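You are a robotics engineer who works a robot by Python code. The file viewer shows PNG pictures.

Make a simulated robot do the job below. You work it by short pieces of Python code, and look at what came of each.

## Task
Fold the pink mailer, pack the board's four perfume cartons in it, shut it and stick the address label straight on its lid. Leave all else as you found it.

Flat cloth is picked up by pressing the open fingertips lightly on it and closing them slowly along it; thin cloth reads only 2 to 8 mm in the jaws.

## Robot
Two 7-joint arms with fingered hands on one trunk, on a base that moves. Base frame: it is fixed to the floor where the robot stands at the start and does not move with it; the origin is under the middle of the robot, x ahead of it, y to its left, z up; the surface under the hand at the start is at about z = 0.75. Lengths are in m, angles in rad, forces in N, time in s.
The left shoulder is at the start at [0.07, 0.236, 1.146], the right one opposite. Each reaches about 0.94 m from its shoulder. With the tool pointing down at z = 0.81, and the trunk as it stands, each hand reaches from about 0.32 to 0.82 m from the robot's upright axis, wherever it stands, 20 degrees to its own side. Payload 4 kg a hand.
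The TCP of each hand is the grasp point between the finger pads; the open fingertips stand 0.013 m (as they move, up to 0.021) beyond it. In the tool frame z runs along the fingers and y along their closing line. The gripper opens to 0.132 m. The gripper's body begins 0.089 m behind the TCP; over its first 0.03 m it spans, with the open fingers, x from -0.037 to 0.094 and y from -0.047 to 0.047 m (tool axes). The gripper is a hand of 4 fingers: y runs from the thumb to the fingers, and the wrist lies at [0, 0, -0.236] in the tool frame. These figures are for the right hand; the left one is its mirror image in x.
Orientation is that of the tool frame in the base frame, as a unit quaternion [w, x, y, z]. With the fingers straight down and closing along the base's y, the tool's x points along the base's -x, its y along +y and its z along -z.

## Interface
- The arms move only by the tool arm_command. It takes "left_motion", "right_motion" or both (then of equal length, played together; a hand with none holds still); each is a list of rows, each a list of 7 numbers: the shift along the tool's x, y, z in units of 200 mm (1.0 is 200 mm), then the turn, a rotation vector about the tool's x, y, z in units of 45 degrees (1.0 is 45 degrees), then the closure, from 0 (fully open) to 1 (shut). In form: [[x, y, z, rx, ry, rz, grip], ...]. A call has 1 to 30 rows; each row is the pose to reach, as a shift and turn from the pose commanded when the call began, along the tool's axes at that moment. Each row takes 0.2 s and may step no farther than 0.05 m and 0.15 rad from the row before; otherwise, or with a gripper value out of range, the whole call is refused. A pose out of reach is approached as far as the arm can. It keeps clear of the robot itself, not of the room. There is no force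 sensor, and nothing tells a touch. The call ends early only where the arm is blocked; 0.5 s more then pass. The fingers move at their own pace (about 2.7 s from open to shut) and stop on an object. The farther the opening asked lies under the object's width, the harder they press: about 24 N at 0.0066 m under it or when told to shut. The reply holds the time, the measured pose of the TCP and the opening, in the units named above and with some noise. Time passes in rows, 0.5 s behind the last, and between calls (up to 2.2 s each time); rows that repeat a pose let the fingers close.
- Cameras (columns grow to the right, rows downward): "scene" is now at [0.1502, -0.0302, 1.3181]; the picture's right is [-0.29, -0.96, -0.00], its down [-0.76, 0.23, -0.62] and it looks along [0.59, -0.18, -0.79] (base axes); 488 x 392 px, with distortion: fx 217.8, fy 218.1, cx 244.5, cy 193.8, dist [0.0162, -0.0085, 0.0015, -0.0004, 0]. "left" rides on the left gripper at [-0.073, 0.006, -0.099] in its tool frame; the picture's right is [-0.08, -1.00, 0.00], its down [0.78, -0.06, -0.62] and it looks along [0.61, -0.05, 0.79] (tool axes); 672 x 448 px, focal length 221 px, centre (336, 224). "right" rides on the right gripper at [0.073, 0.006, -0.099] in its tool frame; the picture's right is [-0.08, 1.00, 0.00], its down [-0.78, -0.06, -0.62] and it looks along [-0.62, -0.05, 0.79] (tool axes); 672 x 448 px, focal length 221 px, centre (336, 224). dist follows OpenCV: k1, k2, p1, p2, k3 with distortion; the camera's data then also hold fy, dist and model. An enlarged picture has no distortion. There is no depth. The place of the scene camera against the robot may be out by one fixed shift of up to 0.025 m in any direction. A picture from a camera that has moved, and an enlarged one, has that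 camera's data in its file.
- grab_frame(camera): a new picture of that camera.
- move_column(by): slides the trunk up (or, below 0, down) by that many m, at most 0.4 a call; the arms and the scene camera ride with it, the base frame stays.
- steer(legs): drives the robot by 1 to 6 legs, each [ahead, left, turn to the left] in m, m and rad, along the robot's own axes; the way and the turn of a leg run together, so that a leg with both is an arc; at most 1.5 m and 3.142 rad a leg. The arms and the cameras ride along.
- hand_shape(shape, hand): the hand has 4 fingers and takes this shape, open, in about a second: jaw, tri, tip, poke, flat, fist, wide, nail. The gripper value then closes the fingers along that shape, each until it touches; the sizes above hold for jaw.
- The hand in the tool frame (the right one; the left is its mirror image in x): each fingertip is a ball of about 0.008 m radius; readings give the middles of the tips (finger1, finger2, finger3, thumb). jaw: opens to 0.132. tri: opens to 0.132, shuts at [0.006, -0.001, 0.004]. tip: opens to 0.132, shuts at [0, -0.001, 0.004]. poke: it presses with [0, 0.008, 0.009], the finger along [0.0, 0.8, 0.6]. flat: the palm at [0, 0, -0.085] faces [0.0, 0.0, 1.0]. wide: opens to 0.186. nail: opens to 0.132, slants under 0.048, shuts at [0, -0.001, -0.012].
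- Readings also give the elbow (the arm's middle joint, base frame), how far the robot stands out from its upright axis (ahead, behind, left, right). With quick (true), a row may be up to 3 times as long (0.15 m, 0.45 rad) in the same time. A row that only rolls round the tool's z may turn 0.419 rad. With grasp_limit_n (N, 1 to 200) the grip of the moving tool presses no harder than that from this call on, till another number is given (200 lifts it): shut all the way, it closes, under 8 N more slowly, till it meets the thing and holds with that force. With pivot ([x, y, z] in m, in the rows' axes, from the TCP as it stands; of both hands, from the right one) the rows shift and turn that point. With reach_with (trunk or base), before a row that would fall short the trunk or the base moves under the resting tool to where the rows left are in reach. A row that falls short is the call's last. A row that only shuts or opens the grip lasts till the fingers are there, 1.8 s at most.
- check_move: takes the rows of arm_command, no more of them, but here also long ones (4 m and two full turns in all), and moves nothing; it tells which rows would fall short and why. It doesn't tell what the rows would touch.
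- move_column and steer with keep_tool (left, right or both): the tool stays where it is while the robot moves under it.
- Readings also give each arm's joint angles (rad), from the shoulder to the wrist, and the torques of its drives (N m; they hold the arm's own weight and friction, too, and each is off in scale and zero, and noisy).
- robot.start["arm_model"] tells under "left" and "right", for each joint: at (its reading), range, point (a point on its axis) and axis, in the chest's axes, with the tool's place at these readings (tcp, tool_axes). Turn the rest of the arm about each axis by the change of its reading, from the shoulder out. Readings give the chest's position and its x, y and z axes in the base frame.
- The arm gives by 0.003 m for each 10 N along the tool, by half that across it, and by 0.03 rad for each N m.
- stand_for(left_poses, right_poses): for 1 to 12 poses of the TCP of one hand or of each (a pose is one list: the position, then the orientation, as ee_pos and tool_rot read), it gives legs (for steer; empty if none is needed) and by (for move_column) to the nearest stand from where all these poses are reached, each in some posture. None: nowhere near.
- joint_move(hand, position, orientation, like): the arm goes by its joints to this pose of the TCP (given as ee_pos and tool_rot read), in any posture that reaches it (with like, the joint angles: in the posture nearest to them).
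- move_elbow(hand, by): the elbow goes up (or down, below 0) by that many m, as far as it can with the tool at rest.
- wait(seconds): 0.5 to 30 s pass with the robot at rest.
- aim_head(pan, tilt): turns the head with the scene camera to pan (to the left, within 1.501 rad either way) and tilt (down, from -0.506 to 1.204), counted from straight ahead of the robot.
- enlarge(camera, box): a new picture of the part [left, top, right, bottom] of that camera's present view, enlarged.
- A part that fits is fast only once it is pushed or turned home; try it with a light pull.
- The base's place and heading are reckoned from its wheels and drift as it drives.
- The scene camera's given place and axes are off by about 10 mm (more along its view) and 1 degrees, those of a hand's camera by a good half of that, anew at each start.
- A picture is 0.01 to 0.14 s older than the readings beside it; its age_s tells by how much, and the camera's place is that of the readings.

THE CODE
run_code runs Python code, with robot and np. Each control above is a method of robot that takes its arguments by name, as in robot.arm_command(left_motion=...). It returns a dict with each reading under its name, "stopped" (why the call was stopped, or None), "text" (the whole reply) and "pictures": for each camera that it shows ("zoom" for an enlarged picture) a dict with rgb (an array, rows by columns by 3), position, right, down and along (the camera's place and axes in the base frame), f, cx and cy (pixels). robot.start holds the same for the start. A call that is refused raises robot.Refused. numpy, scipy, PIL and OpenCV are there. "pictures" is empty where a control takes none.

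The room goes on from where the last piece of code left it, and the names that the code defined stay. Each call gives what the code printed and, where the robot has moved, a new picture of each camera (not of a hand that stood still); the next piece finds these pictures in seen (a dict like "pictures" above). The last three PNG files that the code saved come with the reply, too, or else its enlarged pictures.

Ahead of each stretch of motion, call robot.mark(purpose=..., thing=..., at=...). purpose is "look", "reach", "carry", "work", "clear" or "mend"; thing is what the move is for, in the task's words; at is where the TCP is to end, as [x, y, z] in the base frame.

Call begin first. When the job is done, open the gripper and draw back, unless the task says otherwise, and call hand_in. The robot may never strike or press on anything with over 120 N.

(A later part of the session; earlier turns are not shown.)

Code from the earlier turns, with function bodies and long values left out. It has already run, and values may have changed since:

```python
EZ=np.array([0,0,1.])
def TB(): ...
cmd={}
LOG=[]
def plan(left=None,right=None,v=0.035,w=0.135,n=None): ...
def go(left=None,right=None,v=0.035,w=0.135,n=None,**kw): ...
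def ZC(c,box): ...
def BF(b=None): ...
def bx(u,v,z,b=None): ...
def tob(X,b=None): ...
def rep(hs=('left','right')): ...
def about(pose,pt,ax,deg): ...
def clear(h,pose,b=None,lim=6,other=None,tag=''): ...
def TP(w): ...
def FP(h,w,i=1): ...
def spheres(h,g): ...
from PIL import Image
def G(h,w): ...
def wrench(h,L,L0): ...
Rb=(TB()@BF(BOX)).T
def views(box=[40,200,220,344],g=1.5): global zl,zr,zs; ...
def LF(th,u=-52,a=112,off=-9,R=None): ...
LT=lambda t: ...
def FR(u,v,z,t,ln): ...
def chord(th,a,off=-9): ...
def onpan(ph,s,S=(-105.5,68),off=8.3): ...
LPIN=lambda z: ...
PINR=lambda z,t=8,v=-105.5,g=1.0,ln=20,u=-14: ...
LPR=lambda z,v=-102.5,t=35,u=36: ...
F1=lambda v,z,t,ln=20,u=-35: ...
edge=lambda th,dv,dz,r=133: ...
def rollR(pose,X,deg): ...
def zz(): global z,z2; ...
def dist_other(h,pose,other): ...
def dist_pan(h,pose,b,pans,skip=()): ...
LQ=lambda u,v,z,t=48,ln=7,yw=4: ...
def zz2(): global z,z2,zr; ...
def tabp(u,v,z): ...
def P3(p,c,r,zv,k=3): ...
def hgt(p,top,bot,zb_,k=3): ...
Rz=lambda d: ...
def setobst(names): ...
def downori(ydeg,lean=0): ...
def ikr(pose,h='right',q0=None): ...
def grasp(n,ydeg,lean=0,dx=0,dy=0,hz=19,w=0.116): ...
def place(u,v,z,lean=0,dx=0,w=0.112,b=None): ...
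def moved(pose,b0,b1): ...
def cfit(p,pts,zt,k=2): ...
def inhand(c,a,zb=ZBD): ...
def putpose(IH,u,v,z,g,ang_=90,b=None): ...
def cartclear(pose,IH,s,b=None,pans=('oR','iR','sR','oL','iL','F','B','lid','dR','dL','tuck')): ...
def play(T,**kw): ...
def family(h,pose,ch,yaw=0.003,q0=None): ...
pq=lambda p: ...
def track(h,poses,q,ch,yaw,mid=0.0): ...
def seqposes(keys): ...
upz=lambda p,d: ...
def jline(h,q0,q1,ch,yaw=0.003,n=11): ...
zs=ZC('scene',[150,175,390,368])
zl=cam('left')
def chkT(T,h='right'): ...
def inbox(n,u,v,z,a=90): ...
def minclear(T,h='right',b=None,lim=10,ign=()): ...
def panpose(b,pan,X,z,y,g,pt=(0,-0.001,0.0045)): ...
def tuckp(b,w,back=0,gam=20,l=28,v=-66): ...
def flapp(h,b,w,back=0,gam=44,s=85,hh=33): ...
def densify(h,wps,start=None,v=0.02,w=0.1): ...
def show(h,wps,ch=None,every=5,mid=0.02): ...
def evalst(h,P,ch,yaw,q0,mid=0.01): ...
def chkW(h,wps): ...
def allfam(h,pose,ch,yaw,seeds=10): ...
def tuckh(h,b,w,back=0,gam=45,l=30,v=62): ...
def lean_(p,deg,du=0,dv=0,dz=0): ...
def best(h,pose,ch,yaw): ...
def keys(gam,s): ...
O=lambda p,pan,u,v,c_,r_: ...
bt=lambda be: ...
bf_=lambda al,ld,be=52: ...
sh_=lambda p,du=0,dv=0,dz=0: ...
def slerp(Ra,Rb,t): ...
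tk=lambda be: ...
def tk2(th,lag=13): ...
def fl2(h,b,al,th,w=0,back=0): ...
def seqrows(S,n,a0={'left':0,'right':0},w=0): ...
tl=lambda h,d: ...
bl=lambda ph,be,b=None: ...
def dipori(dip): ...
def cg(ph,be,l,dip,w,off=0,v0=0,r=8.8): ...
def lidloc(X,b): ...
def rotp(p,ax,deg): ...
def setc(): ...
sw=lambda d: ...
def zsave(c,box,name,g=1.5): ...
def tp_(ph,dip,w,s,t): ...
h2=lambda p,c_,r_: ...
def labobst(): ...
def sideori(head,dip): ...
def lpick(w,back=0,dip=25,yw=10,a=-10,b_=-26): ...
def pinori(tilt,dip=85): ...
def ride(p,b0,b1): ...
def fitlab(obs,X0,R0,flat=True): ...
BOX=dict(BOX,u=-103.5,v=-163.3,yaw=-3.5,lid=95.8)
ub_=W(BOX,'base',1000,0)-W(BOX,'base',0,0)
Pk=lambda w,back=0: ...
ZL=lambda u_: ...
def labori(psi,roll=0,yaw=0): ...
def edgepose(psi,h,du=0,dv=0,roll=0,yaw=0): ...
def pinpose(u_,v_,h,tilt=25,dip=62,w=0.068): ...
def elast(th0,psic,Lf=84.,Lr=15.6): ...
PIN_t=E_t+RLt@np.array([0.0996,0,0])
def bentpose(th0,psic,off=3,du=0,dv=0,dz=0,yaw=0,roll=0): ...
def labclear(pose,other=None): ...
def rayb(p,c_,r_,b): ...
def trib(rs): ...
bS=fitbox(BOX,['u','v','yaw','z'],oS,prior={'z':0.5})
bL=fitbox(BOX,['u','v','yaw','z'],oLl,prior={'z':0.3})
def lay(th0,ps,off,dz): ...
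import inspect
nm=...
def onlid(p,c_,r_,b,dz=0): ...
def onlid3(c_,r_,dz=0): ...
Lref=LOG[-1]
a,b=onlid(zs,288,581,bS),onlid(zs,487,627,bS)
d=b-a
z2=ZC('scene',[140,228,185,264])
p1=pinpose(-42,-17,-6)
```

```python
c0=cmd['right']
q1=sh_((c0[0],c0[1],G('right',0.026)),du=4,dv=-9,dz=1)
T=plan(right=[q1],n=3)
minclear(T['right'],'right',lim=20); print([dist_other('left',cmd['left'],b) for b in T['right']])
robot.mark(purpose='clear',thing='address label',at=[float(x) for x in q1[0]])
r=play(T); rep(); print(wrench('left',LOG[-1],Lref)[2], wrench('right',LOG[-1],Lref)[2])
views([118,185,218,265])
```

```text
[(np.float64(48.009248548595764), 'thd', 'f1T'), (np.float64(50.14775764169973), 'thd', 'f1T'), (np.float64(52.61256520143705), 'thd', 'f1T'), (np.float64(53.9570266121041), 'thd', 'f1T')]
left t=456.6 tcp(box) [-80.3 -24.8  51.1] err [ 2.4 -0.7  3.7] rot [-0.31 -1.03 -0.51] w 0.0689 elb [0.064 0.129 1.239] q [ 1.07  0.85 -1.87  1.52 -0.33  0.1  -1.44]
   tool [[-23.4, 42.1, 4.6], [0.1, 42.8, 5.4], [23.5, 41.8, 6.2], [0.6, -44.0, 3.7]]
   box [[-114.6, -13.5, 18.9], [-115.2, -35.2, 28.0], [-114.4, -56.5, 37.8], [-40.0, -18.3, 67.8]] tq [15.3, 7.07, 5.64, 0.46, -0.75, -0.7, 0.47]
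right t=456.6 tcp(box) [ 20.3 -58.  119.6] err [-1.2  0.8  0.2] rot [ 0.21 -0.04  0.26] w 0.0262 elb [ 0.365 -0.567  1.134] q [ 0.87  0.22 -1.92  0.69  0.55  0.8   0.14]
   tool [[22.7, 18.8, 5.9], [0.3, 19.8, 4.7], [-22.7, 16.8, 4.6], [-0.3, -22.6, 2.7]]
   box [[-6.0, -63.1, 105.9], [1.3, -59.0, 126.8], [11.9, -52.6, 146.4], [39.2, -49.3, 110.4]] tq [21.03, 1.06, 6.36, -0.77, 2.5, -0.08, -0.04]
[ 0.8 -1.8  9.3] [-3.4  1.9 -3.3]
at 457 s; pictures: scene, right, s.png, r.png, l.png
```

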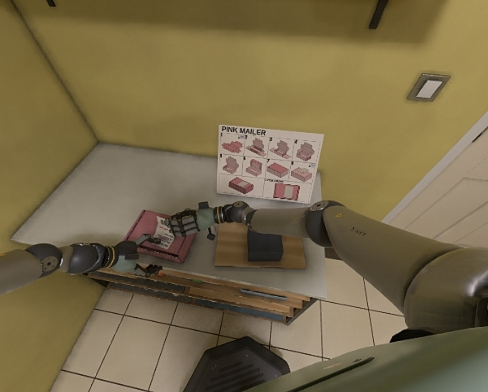

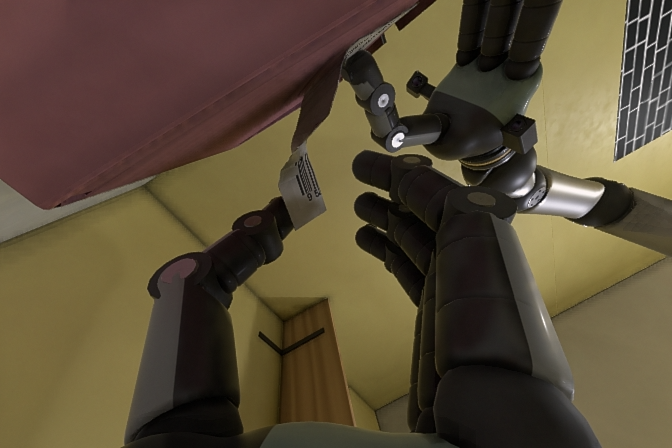

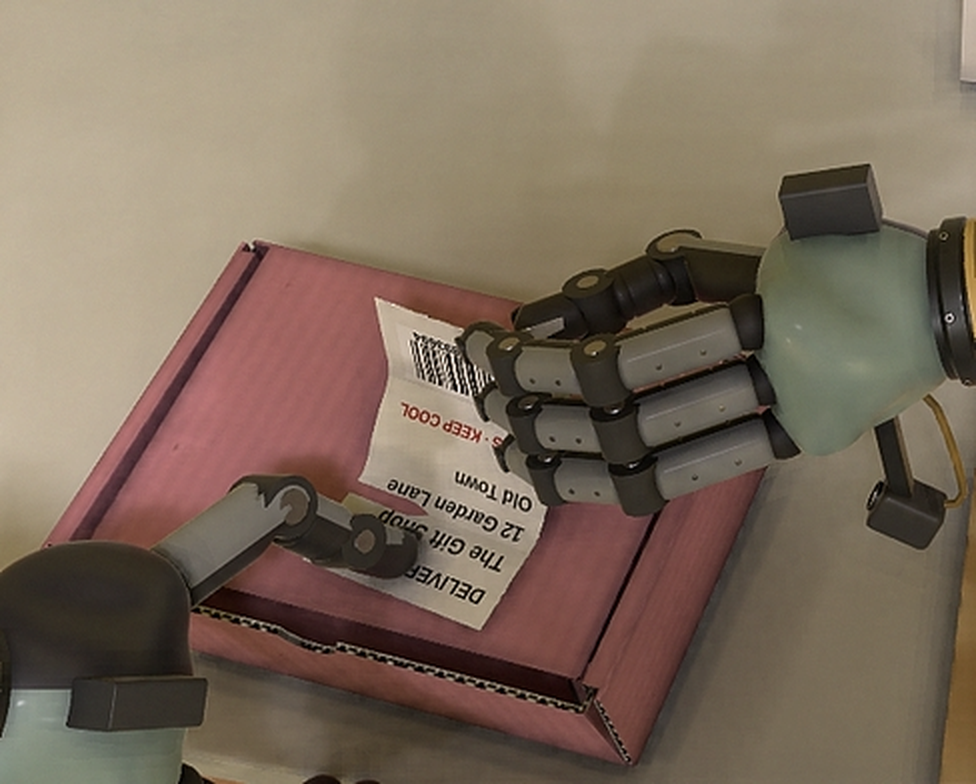

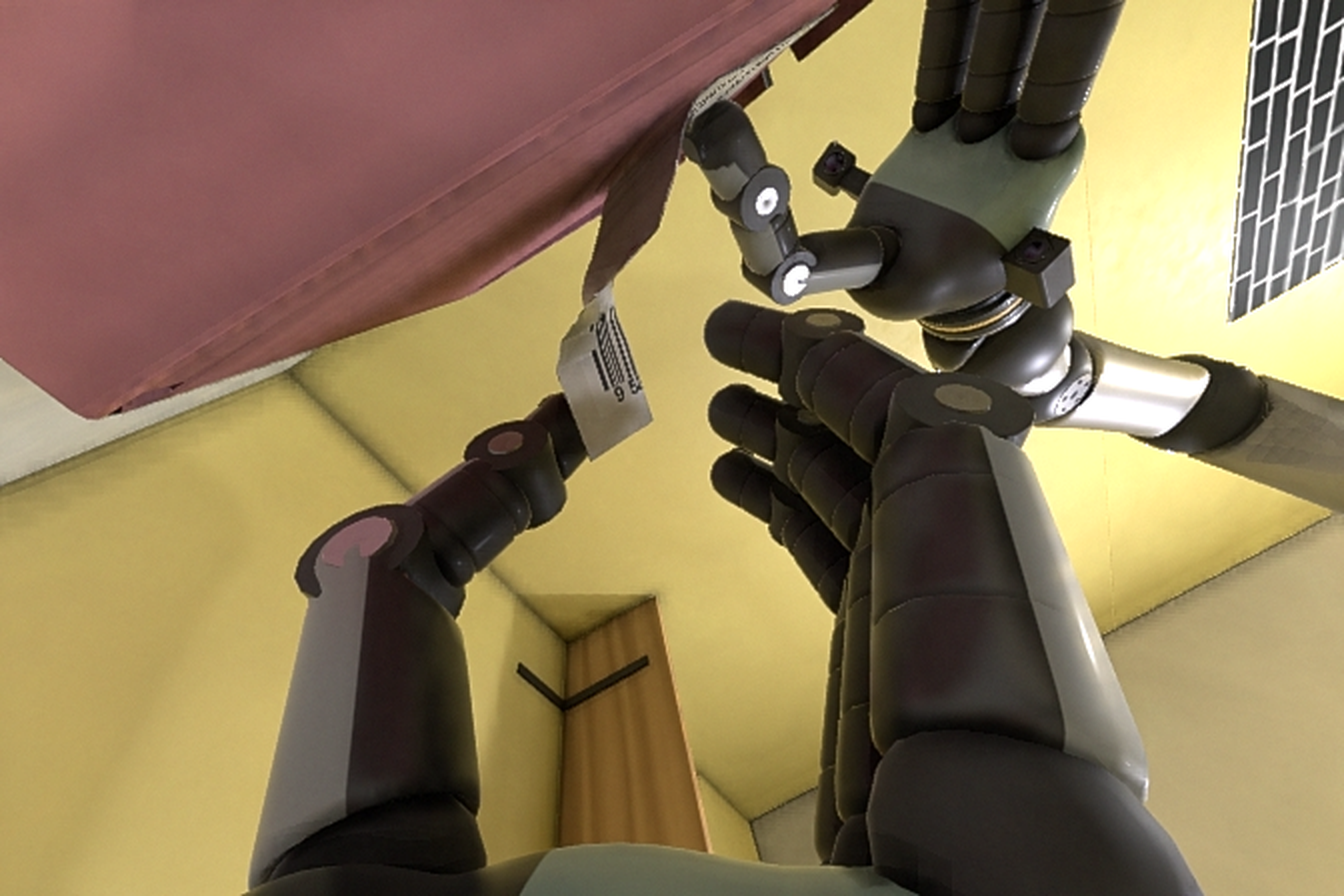

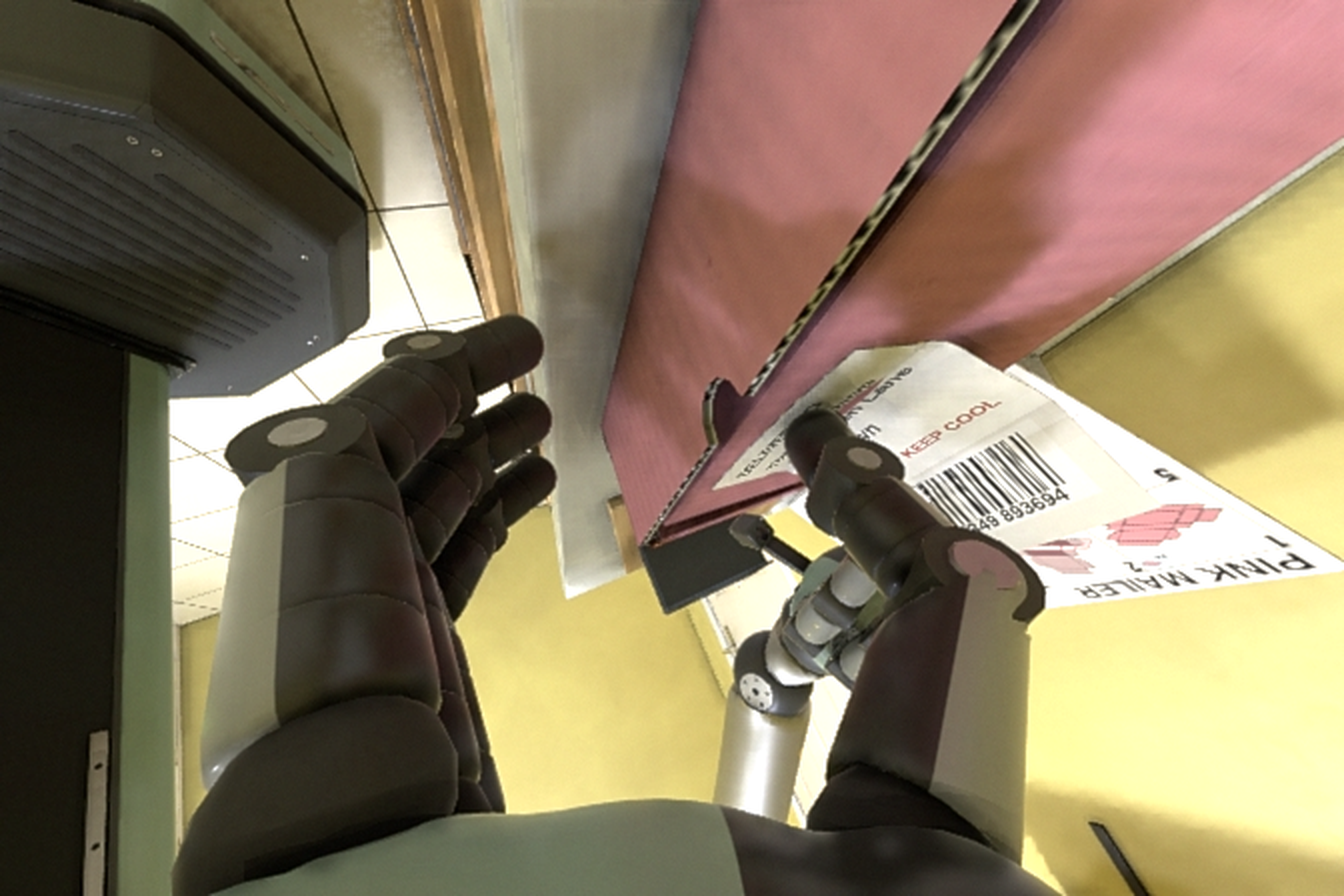

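```python
zR=zsave('right',[240,110,390,250],'a.png',2.2)
z2=ZC('scene',[140,210,190,255]); 
Image.fromarray(np.clip(z2['rgb']*1.5,0,255).astype(np.uint8)).resize((z2['rgb'].shape[1]*3,z2['rgb'].shape[0]*3),Image.LANCZOS).save('b.png')
zsave('left',[340,140,600,313],'c.png',1.4)
a,b=onlid(zs,302,558,bS),onlid(zs,481,629,bS); d=b-a; print(a,b,np.degrees(np.arctan2(d[0],-d[1])))
print(PIN_t)
```

```text
[-44.5  19.4  58.9] [-53.3 -55.8  58.6] -6.6744690471175705
[-0.00548019 -0.00292361  0.02891026]
at 457 s; pictures: a.png, b.png, c.png
```

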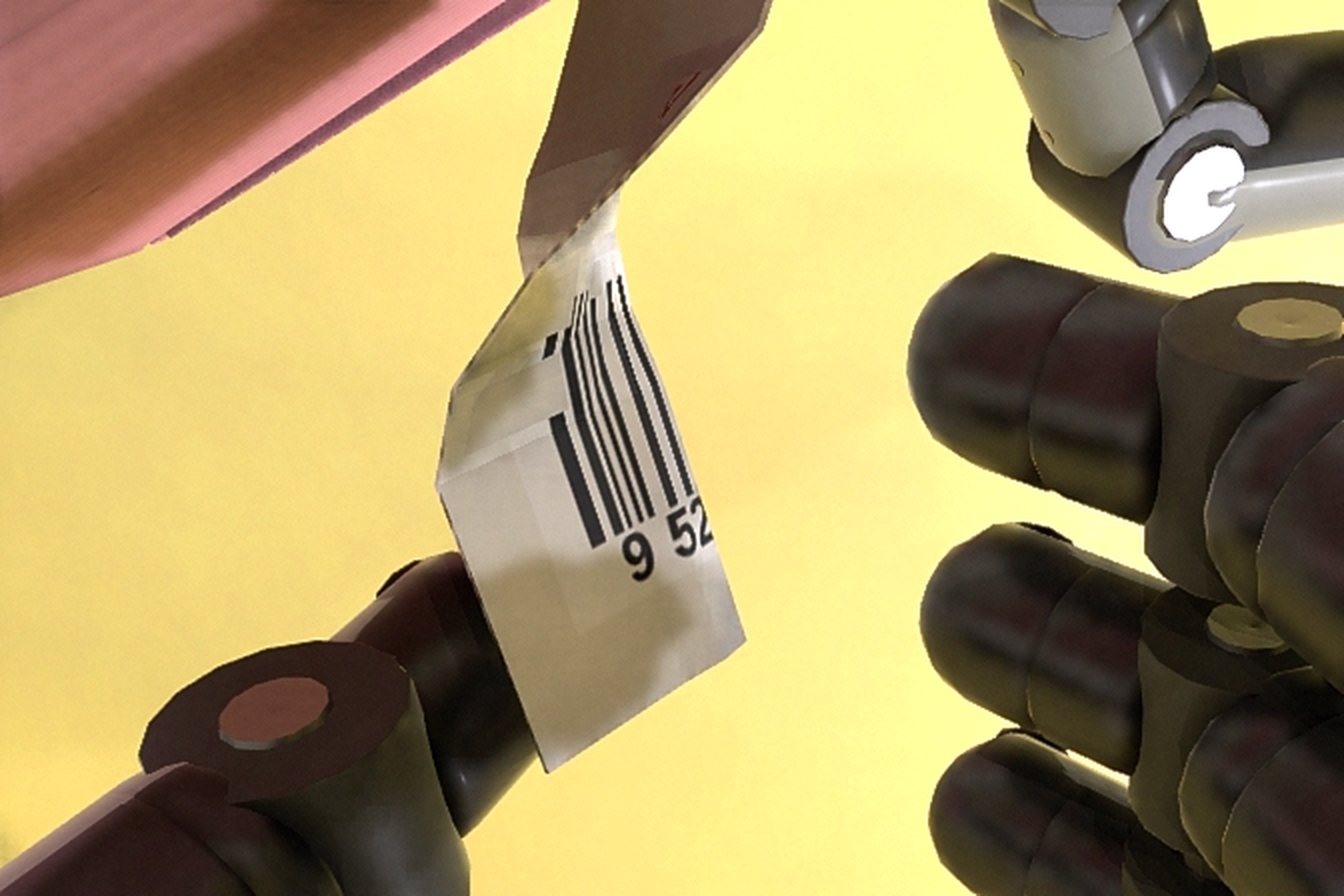

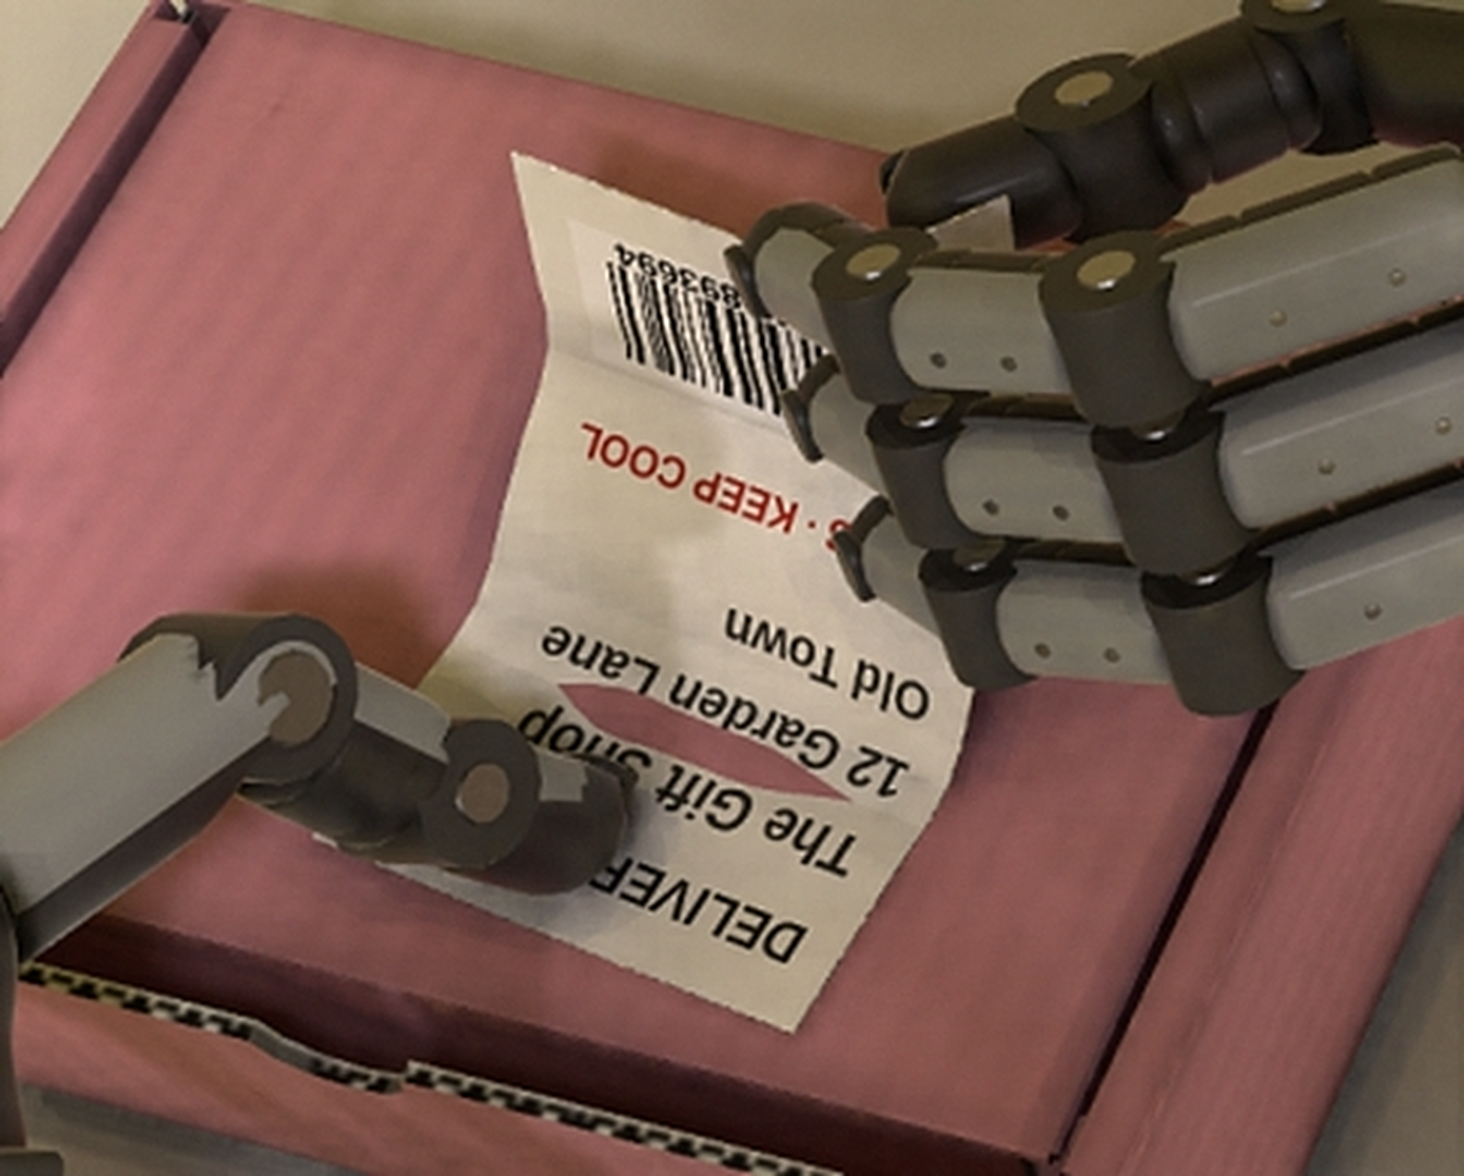

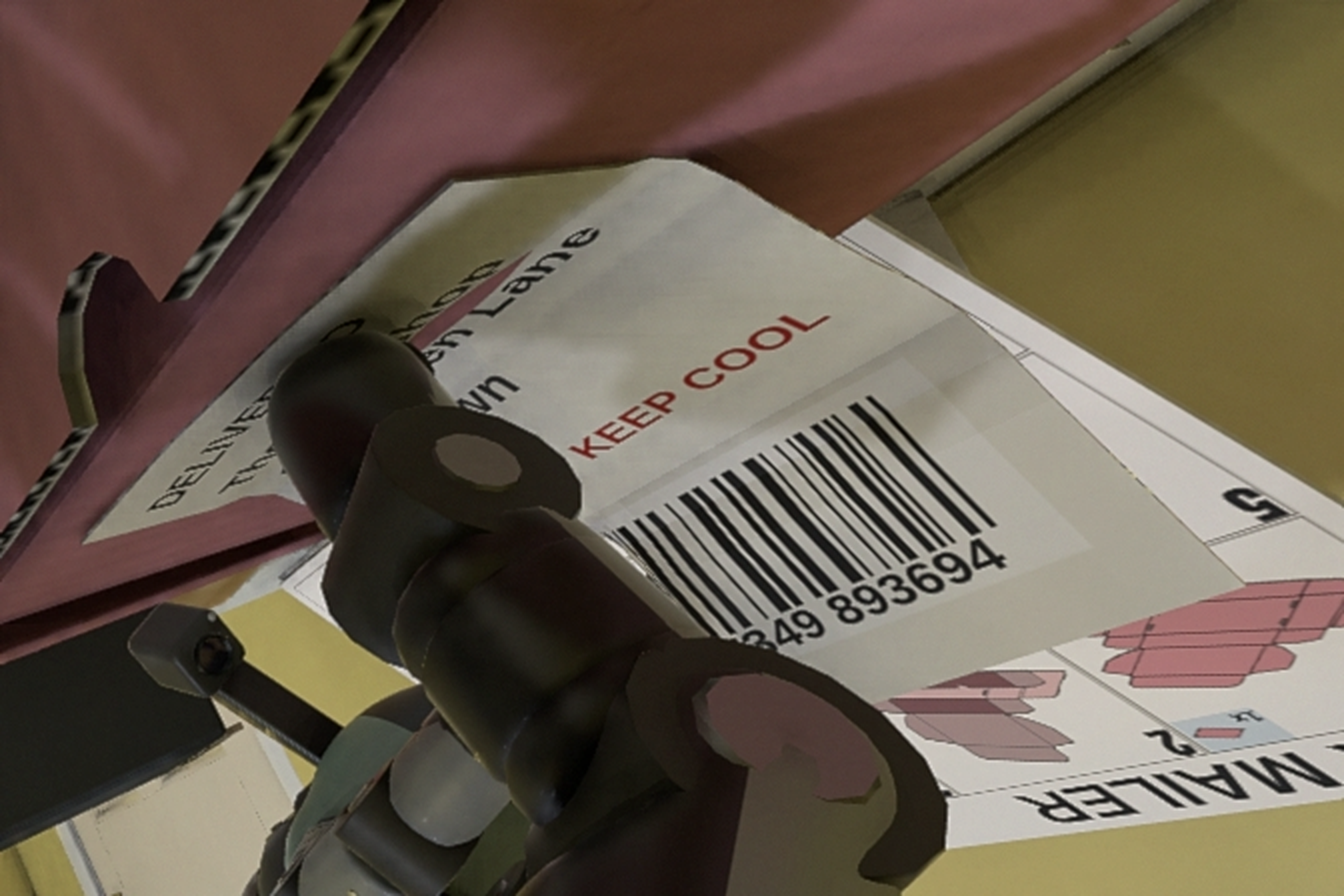

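```python
q2=sh_(cmd['right'],du=1.5,dv=9,dz=0)
robot.mark(purpose='mend',thing='address label',at=[float(x) for x in q2[0]])
r=go(right=[q2],n=3); rep(); print(wrench('left',LOG[-1],Lref)[2], wrench('right',LOG[-1],Lref)[2])
views([118,185,218,265])
```

```text
left t=458.7 tcp(box) [-80.  -24.5  51.1] err [ 2.8 -0.5  3.7] rot [-0.35 -0.99 -0.36] w 0.0676 elb [0.064 0.129 1.239] q [ 1.07  0.85 -1.87  1.52 -0.33  0.1  -1.44]
   tool [[-23.4, 42.1, 4.6], [0.1, 42.8, 5.4], [23.5, 41.8, 6.2], [0.2, -44.2, 3.1]]
   box [[-114.3, -13.3, 18.9], [-114.9, -35.0, 28.0], [-113.9, -56.3, 37.8], [-39.7, -17.3, 68.2]] tq [14.66, 7.79, 5.56, 0.88, -0.74, -0.45, 0.41]
right t=458.7 tcp(box) [ 23.4 -50.7 120.1] err [ 0.3 -1.1  0.7] rot [ 0.01 -0.01  0.24] w 0.026 elb [ 0.362 -0.554  1.136] q [ 0.86  0.18 -1.9   0.63  0.54  0.83  0.14]
   tool [[22.8, 19.9, 5.4], [0.0, 20.4, 4.5], [-23.6, 21.4, 4.2], [-0.3, -22.6, 2.7]]
   box [[-3.7, -56.6, 106.9], [4.0, -52.0, 127.8], [11.4, -46.7, 149.6], [42.3, -42.1, 110.8]] tq [19.04, -0.51, 4.12, 1.02, 1.69, 0.15, -0.01]
[ 2.2 -1.7  7.8] [-0.3  0.1  0.1]
at 459 s; pictures: scene, right, s.png, r.png, l.png
```

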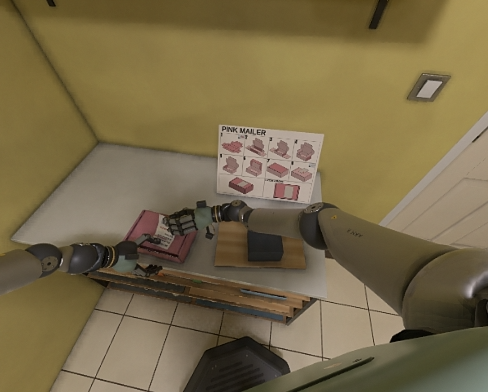

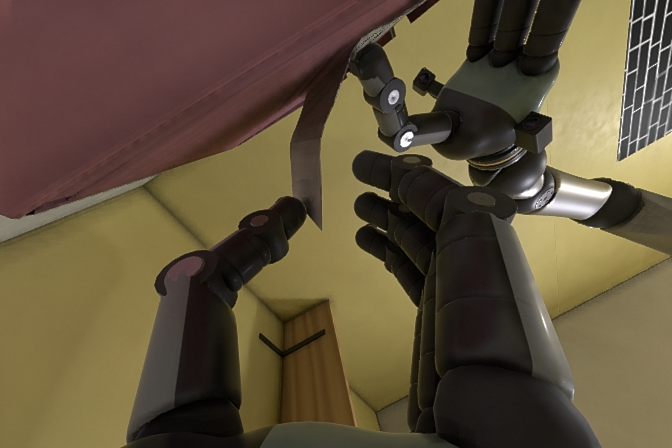

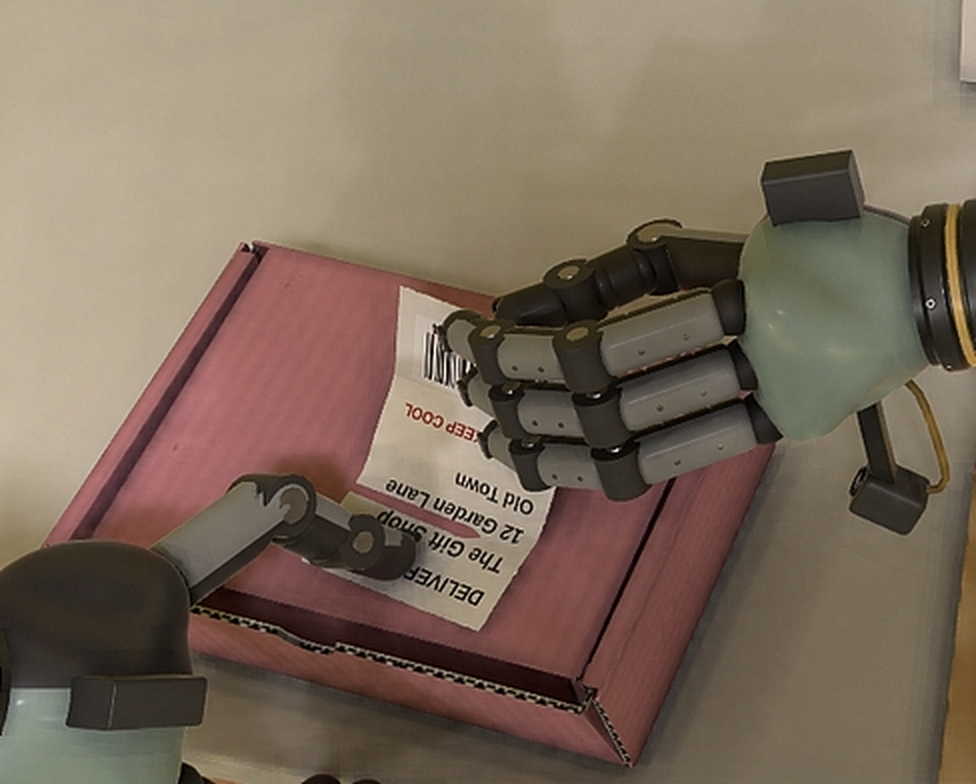

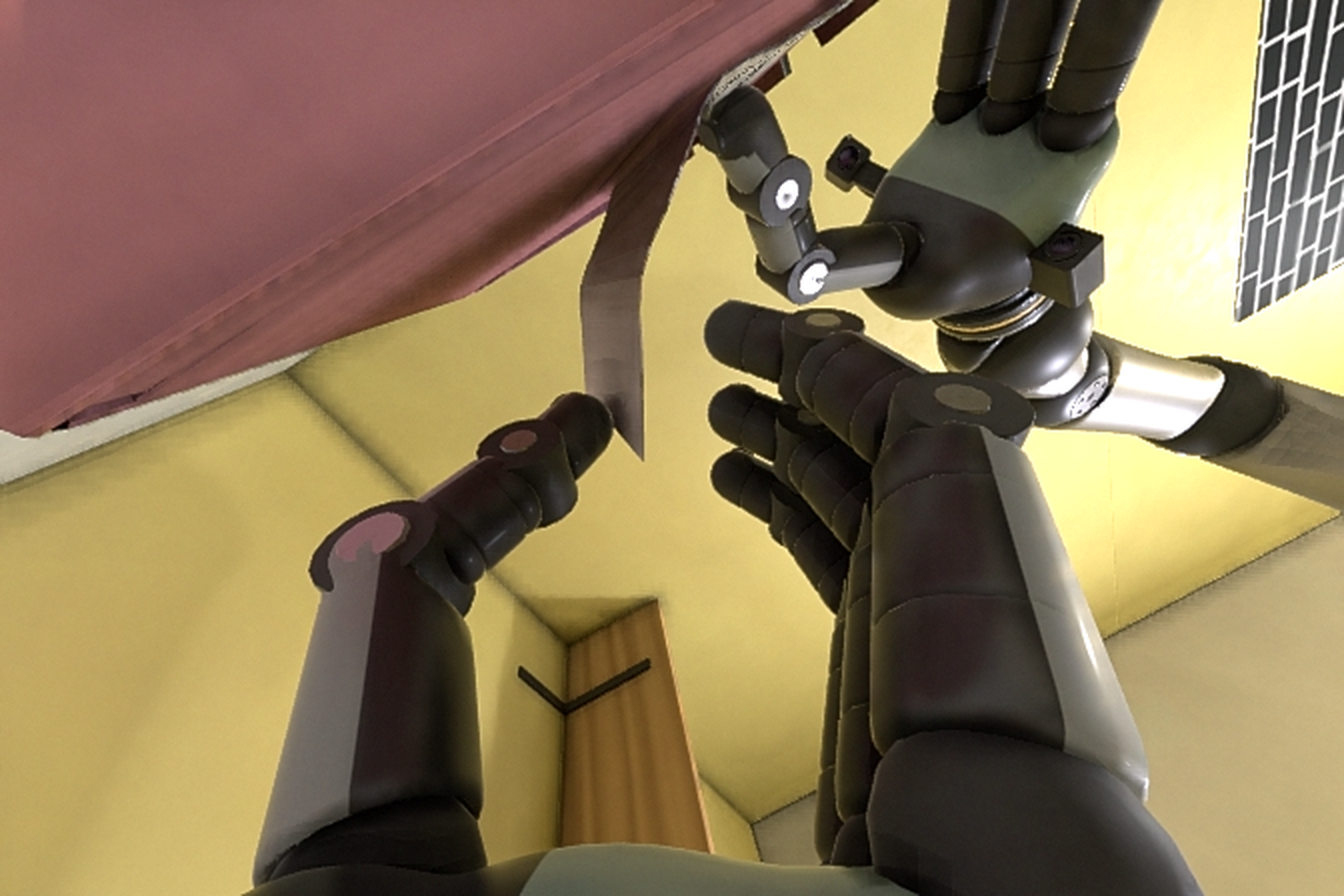

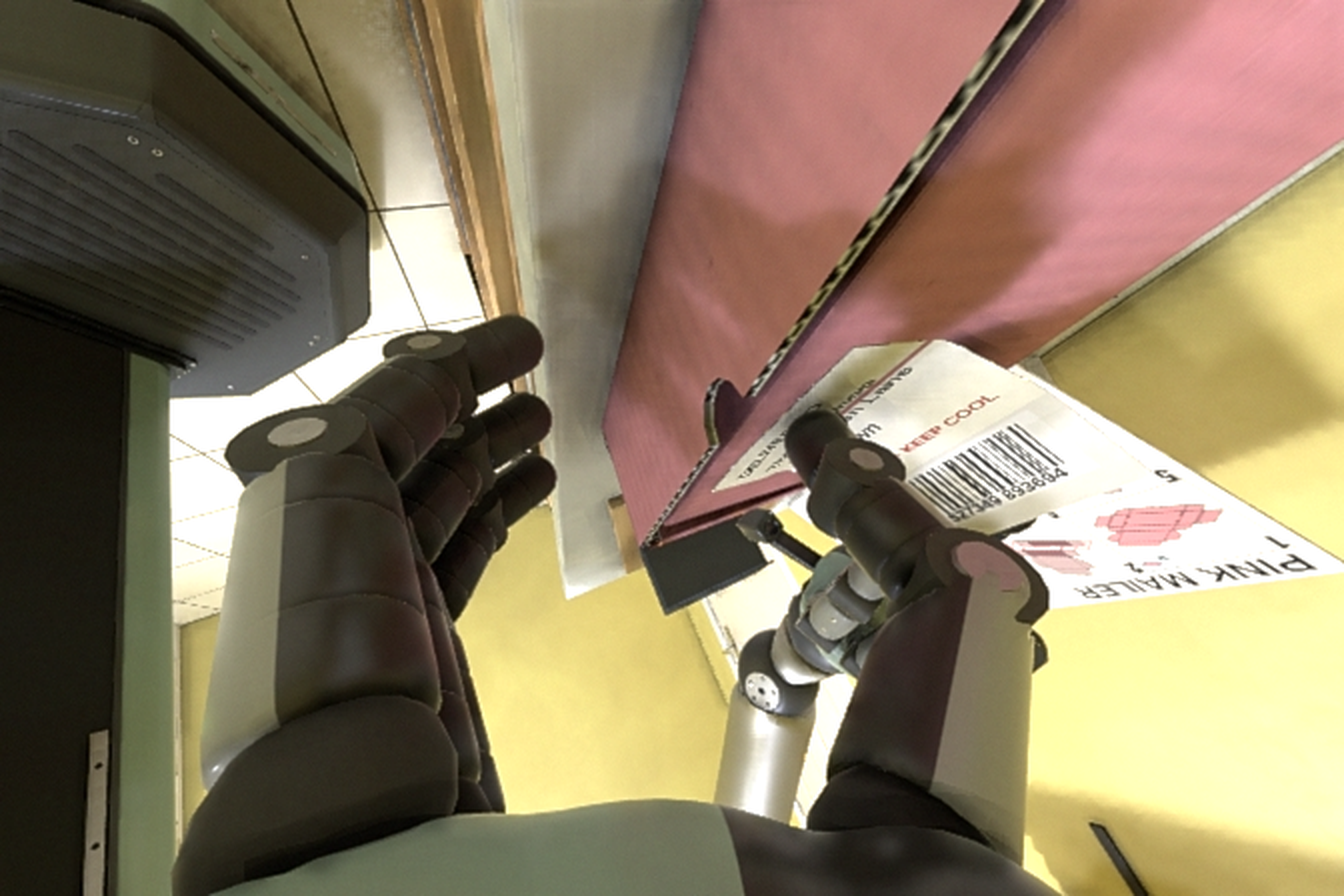

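```python
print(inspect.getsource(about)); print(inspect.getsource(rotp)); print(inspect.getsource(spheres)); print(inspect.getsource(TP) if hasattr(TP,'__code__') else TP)
z2=ZC('scene',[140,210,190,255]); 
Image.fromarray(np.clip(z2['rgb']*1.5,0,255).astype(np.uint8)).resize((z2['rgb'].shape[1]*3,z2['rgb'].shape[0]*3),Image.LANCZOS).save('b.png')
z3=zsave('left',[340,140,600,313],'c.png',1.0)
Rb=(TB()@BF(BOX)).T
print(np.round(Rb@c0[1],2))
for dv in(20,27): clear('right',sh_(c0,dv=dv),lim=30,other=cmd['left'])
```

```text
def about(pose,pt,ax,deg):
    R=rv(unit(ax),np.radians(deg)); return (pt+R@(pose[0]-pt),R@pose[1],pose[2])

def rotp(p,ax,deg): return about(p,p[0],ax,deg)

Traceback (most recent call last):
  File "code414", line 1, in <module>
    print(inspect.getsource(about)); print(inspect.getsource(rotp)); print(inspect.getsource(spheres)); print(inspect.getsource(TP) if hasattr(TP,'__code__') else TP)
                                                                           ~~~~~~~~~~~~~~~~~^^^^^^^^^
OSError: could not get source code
at 459 s; pictures: none, as the robot has not moved
```

```python
z2=ZC('scene',[140,210,190,255]); 
Image.fromarray(np.clip(z2['rgb']*1.5,0,255).astype(np.uint8)).resize((z2['rgb'].shape[1]*3,z2['rgb'].shape[0]*3),Image.LANCZOS).save('b.png')
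z3=zsave('left',[340,140,600,313],'c.png',1.0)
Rb=(TB()@BF(BOX)).T
print(np.round(Rb@c0[1],2))
for dv in(20,27): clear('right',sh_(c0,dv=dv),lim=30,other=cmd['left'])
nm,X,rr=spheres('right',1.0); print(sorted(set(nm))); print(TP(0.026),TP(0.005),FP(0.026),FP(0.005))
```

```text
[[-0.35 -0.87 -0.34]
 [-0.25 -0.26  0.93]
 [-0.9   0.41 -0.12]]
 [18, -30, 118] palm-B:25 palm-lid:29 palm-eBR:27 cam-eBR:26 palm-dR:29 palm-oR:22 cam-oR:22 palm-sR:22 cam-sR:22 palm-iR:25 cam-iR:28 f1T-OTHER:30
 [18, -23, 118] palm-B:23 palm-lid:26 cam-lid:27 cam-eFR:30 palm-eBR:24 cam-eBR:19 palm-dR:26 cam-dR:27 palm-oR:20 cam-oR:15 palm-sR:20 cam-sR:15 palm-iR:21 cam-iR:21 f1d-OTHER:26
['cam', 'cuff', 'f1T', 'f1d', 'f1m', 'f1p', 'f2T', 'f2d', 'f2m', 'f2p', 'f3T', 'f3d', 'f3m', 'f3p', 'fin', 'palm', 'thT', 'thd', 'thm', 'thp', 'wrist']
Traceback (most recent call last):
  File "code415", line 7, in <module>
    nm,X,rr=spheres('right',1.0); print(sorted(set(nm))); print(TP(0.026),TP(0.005),FP(0.026),FP(0.005))
                                                                                    ~~^^^^^^^
TypeError: FP() missing 1 required positional argument: 'w'
at 459 s; pictures: b.png, c.png
```

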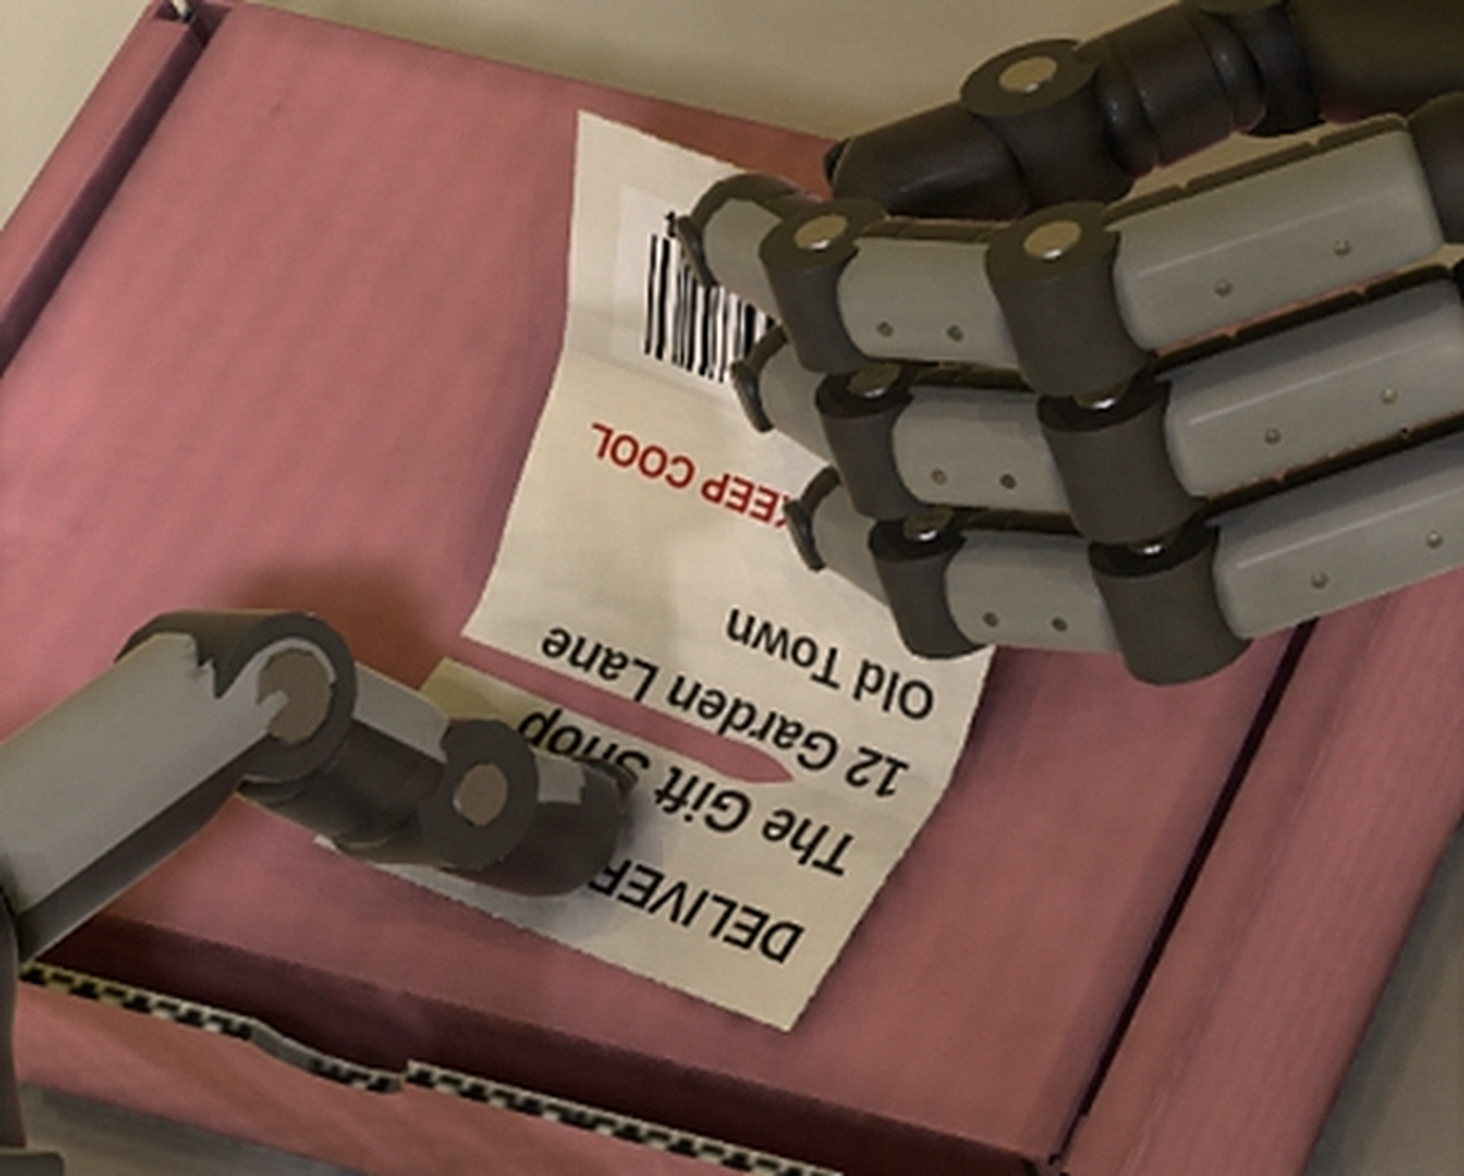

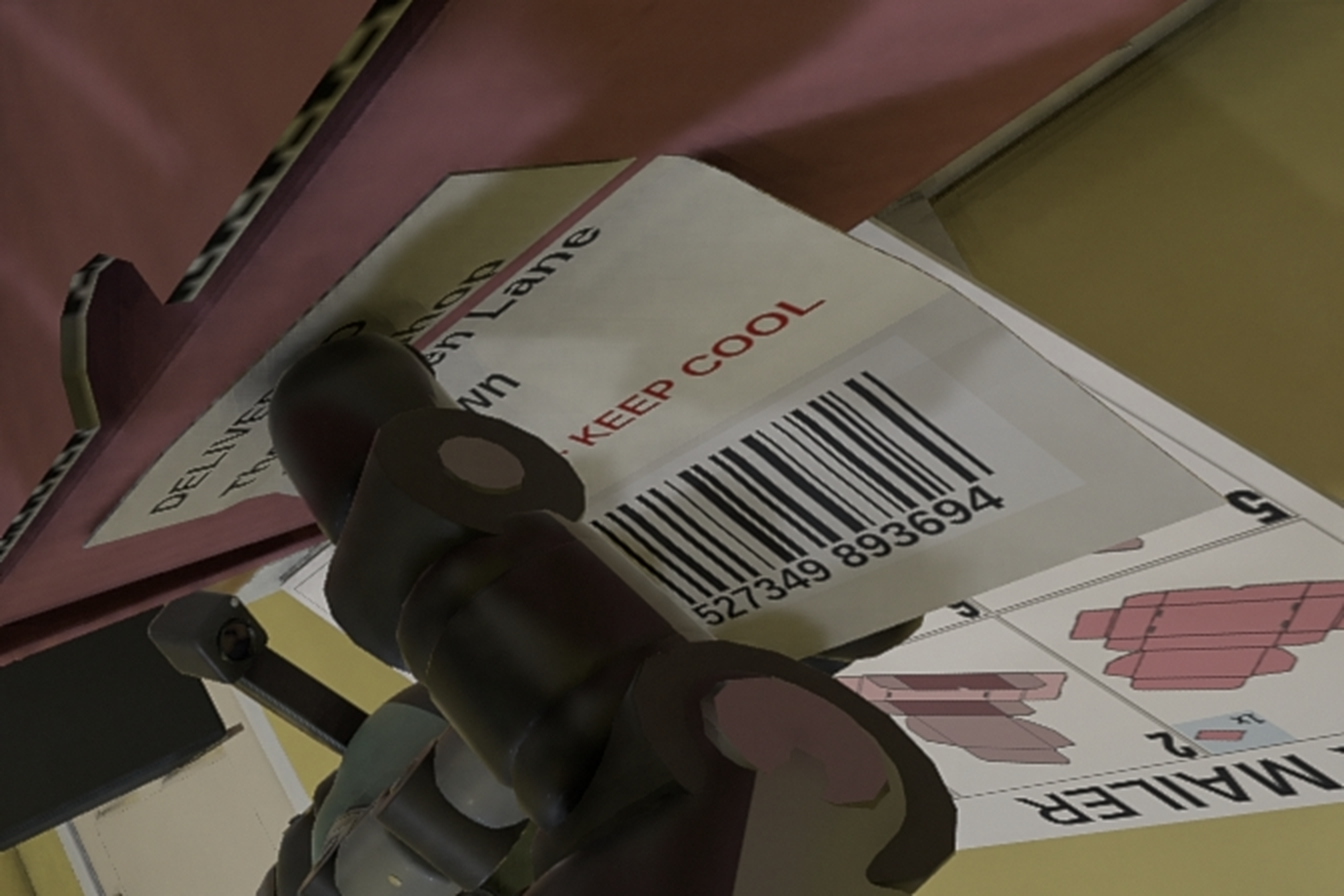

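```python
r3=lambda p,c_,r_,b: rayb(p,(c_+.5)*2/3-.5,(r_+.5)*2/3-.5,b)
# refit left camera box offset at its present pose is unchanged in principle; check on the flat corner
for nm_,s_,l_ in(('NR',(789,1030),(83,546)),('NL',(314,840),(449,173)),('h12L',(462,634),(662,156)),('h34L',(563,345),(950,292)),('FL',(580,111),(1228,507))):
    print(nm_,trib([r3(z2,*s_,bS),rayb(z3,*l_,bL)]))
print(onlid3(789,1030),onlid3(314,840))
print(TP(0.026),TP(0.005),FP(1,0.026))
```

```text
NR (array([-54.8, -56.2,  59.2]), [1.0, 1.0])
NL (array([-45. ,  19.3,  58. ]), [0.9, 0.9])
h12L (array([-11.7,  14.7,  59. ]), [0.6, 0.6])
h34L (array([23.3,  9.9, 82.1]), [1.0, 1.0])
FL (array([ 42.6,   7. , 114.8]), [0.8, 0.8])
[-53.6 -55.4  58.6] [-44.6  19.5  58.9]
[ 0.    -0.023  0.004] [ 0.     -0.0125  0.004 ] [0.    0.021 0.005]
at 459 s; pictures: none, as the robot has not moved
```

```python
for nm_,s_,l_ in(('FL',(330,314),(1212,547)),('h23L',(353,385),(1105,435)),('h12L',(350,478),(962,340))):
    print(nm_,trib([rayb(zs,*s_,bS),rayb(zl,*l_,bL)]))
for L in LOG[-5:]:
    print([k for k in L if 'right' in k][:12]); break
```

```text
FL (array([ 17.7,  16.7, 130.4]), [0.3, 0.3])
h23L (array([10.1, 16.9, 96.9]), [2.2, 2.2])
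h12L (array([-10.8,  17.7,  62.1]), [1.2, 1.2])
['right_ee_pos', 'right_tool_rot', 'right_grip_width', 'right_shape', 'right_fingertips', 'right_joint angles', 'right_joint torques', 'right_elbow', "right joints allow a turn about the tool's z of"]
at 459 s; pictures: none, as the robot has not moved
```

```python
pin0=bx(14.5,-46.5,119); nrm=-ub_*0.96+EZ*0.28
PB=sh_(about(c0,pin0,nrm,10),du=2,dv=27,dz=-7)
PINW=bx(-39.7,-17.3,60)
PA=about(PB,PINW,EZ,-7.5)
for p in(PA,PB): clear('right',p,lim=28,other=cmd['left'])
PAo=(PA[0],PA[1],G('right',0.024))
T=plan(right=[PAo],n=4)
minclear(T['right'],'right',lim=22); print([round(dist_other('left',cmd['left'],b)[0]) for b in T['right']])
for p in T['right']+[PA,PB]:
    w_=0.026 if p[2]<0.99 else 0
    th=np.array([0,-22.6,2.7]) if w_ else np.array([0.4,-5.6,2]); f1=np.array([22.8,19.9,5.4]) if w_ else np.array([23,4,4.7])
    print(np.round(tob(p[0]+p[1]@th/1000,BOX),1),np.round(tob(p[0]+p[1]@f1/1000,BOX),1))
chkT(T['right']+[PB],'right')
```

```text
[19, -30, 112] f1T-lid:27
 [20, -23, 112] f1T-lid:27 cam-oR:24 cam-sR:24
[46, 41, 36, 32, 30]
[ 41.4 -39.2 108.7] [ -4.7 -53.1 105.4]
[ 40.4 -35.2 106.5] [ -6.  -48.2 103.9]
[ 39.4 -31.1 104.3] [ -7.3 -43.3 102.3]
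[ 38.3 -27.1 102.1] [ -8.6 -38.4 100.8]
[ 37.8 -25.1 101.1] [ -9.2 -36.  100. ]
[ 22.8 -27.9 108.5] [  5.  -34.8  92.9]
[ 23.6 -19.7 108.5] [  6.9 -28.8  92.9]
every row is in reach
at 459 s; pictures: scene
```

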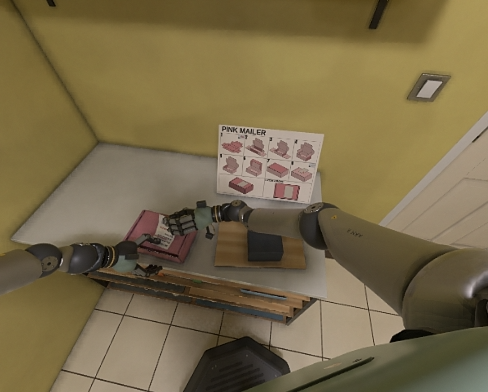

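```python
robot.mark(purpose='mend',thing='address label',at=[float(x) for x in PA[0]])
T['right']=T['right']+[PA]
r=play(T,grasp_limit_n=8); rep(); print(wrench('left',LOG[-1],Lref)[2], wrench('right',LOG[-1],Lref)[2])
views([118,185,218,265])
```

```text
left t=461.5 tcp(box) [-80.  -24.4  51.2] err [ 2.7 -0.4  3.8] rot [-0.35 -0.99 -0.36] w 0.0678 elb [0.064 0.129 1.239] q [ 1.07  0.85 -1.87  1.52 -0.33  0.1  -1.44]
   tool [[-23.4, 42.1, 4.6], [0.1, 42.8, 5.4], [23.5, 41.8, 6.2], [0.2, -44.2, 3.1]]
   box [[-114.3, -13.2, 19.0], [-114.9, -34.9, 28.1], [-113.9, -56.2, 37.9], [-39.7, -17.2, 68.3]] tq [14.59, 7.07, 5.15, 1.37, -0.72, -0.43, 0.44]
right t=461.5 tcp(box) [ 17.8 -30.6 112.7] err [-0.7 -0.2  0.8] rot [0.21 0.16 0.34] w 0.0 elb [ 0.391 -0.559  1.166] q [ 1.    0.22 -2.08  0.86  0.47  0.51  0.24]
   tool [[23.5, 4.5, 5.2], [0.0, 6.4, 4.9], [-22.9, 5.5, 4.9], [-0.4, -8.6, 3.9]]
   box [[3.4, -34.9, 93.3], [10.8, -26.9, 114.2], [20.4, -18.5, 133.3], [24.5, -25.8, 108.1]] tq [19.53, -0.65, 5.65, -0.09, 1.78, 0.27, 0.01]
[ 1.5 -0.7  8.8] [-1.1  0.1 -0.9]
at 462 s; pictures: scene, right, s.png, r.png, l.png
```

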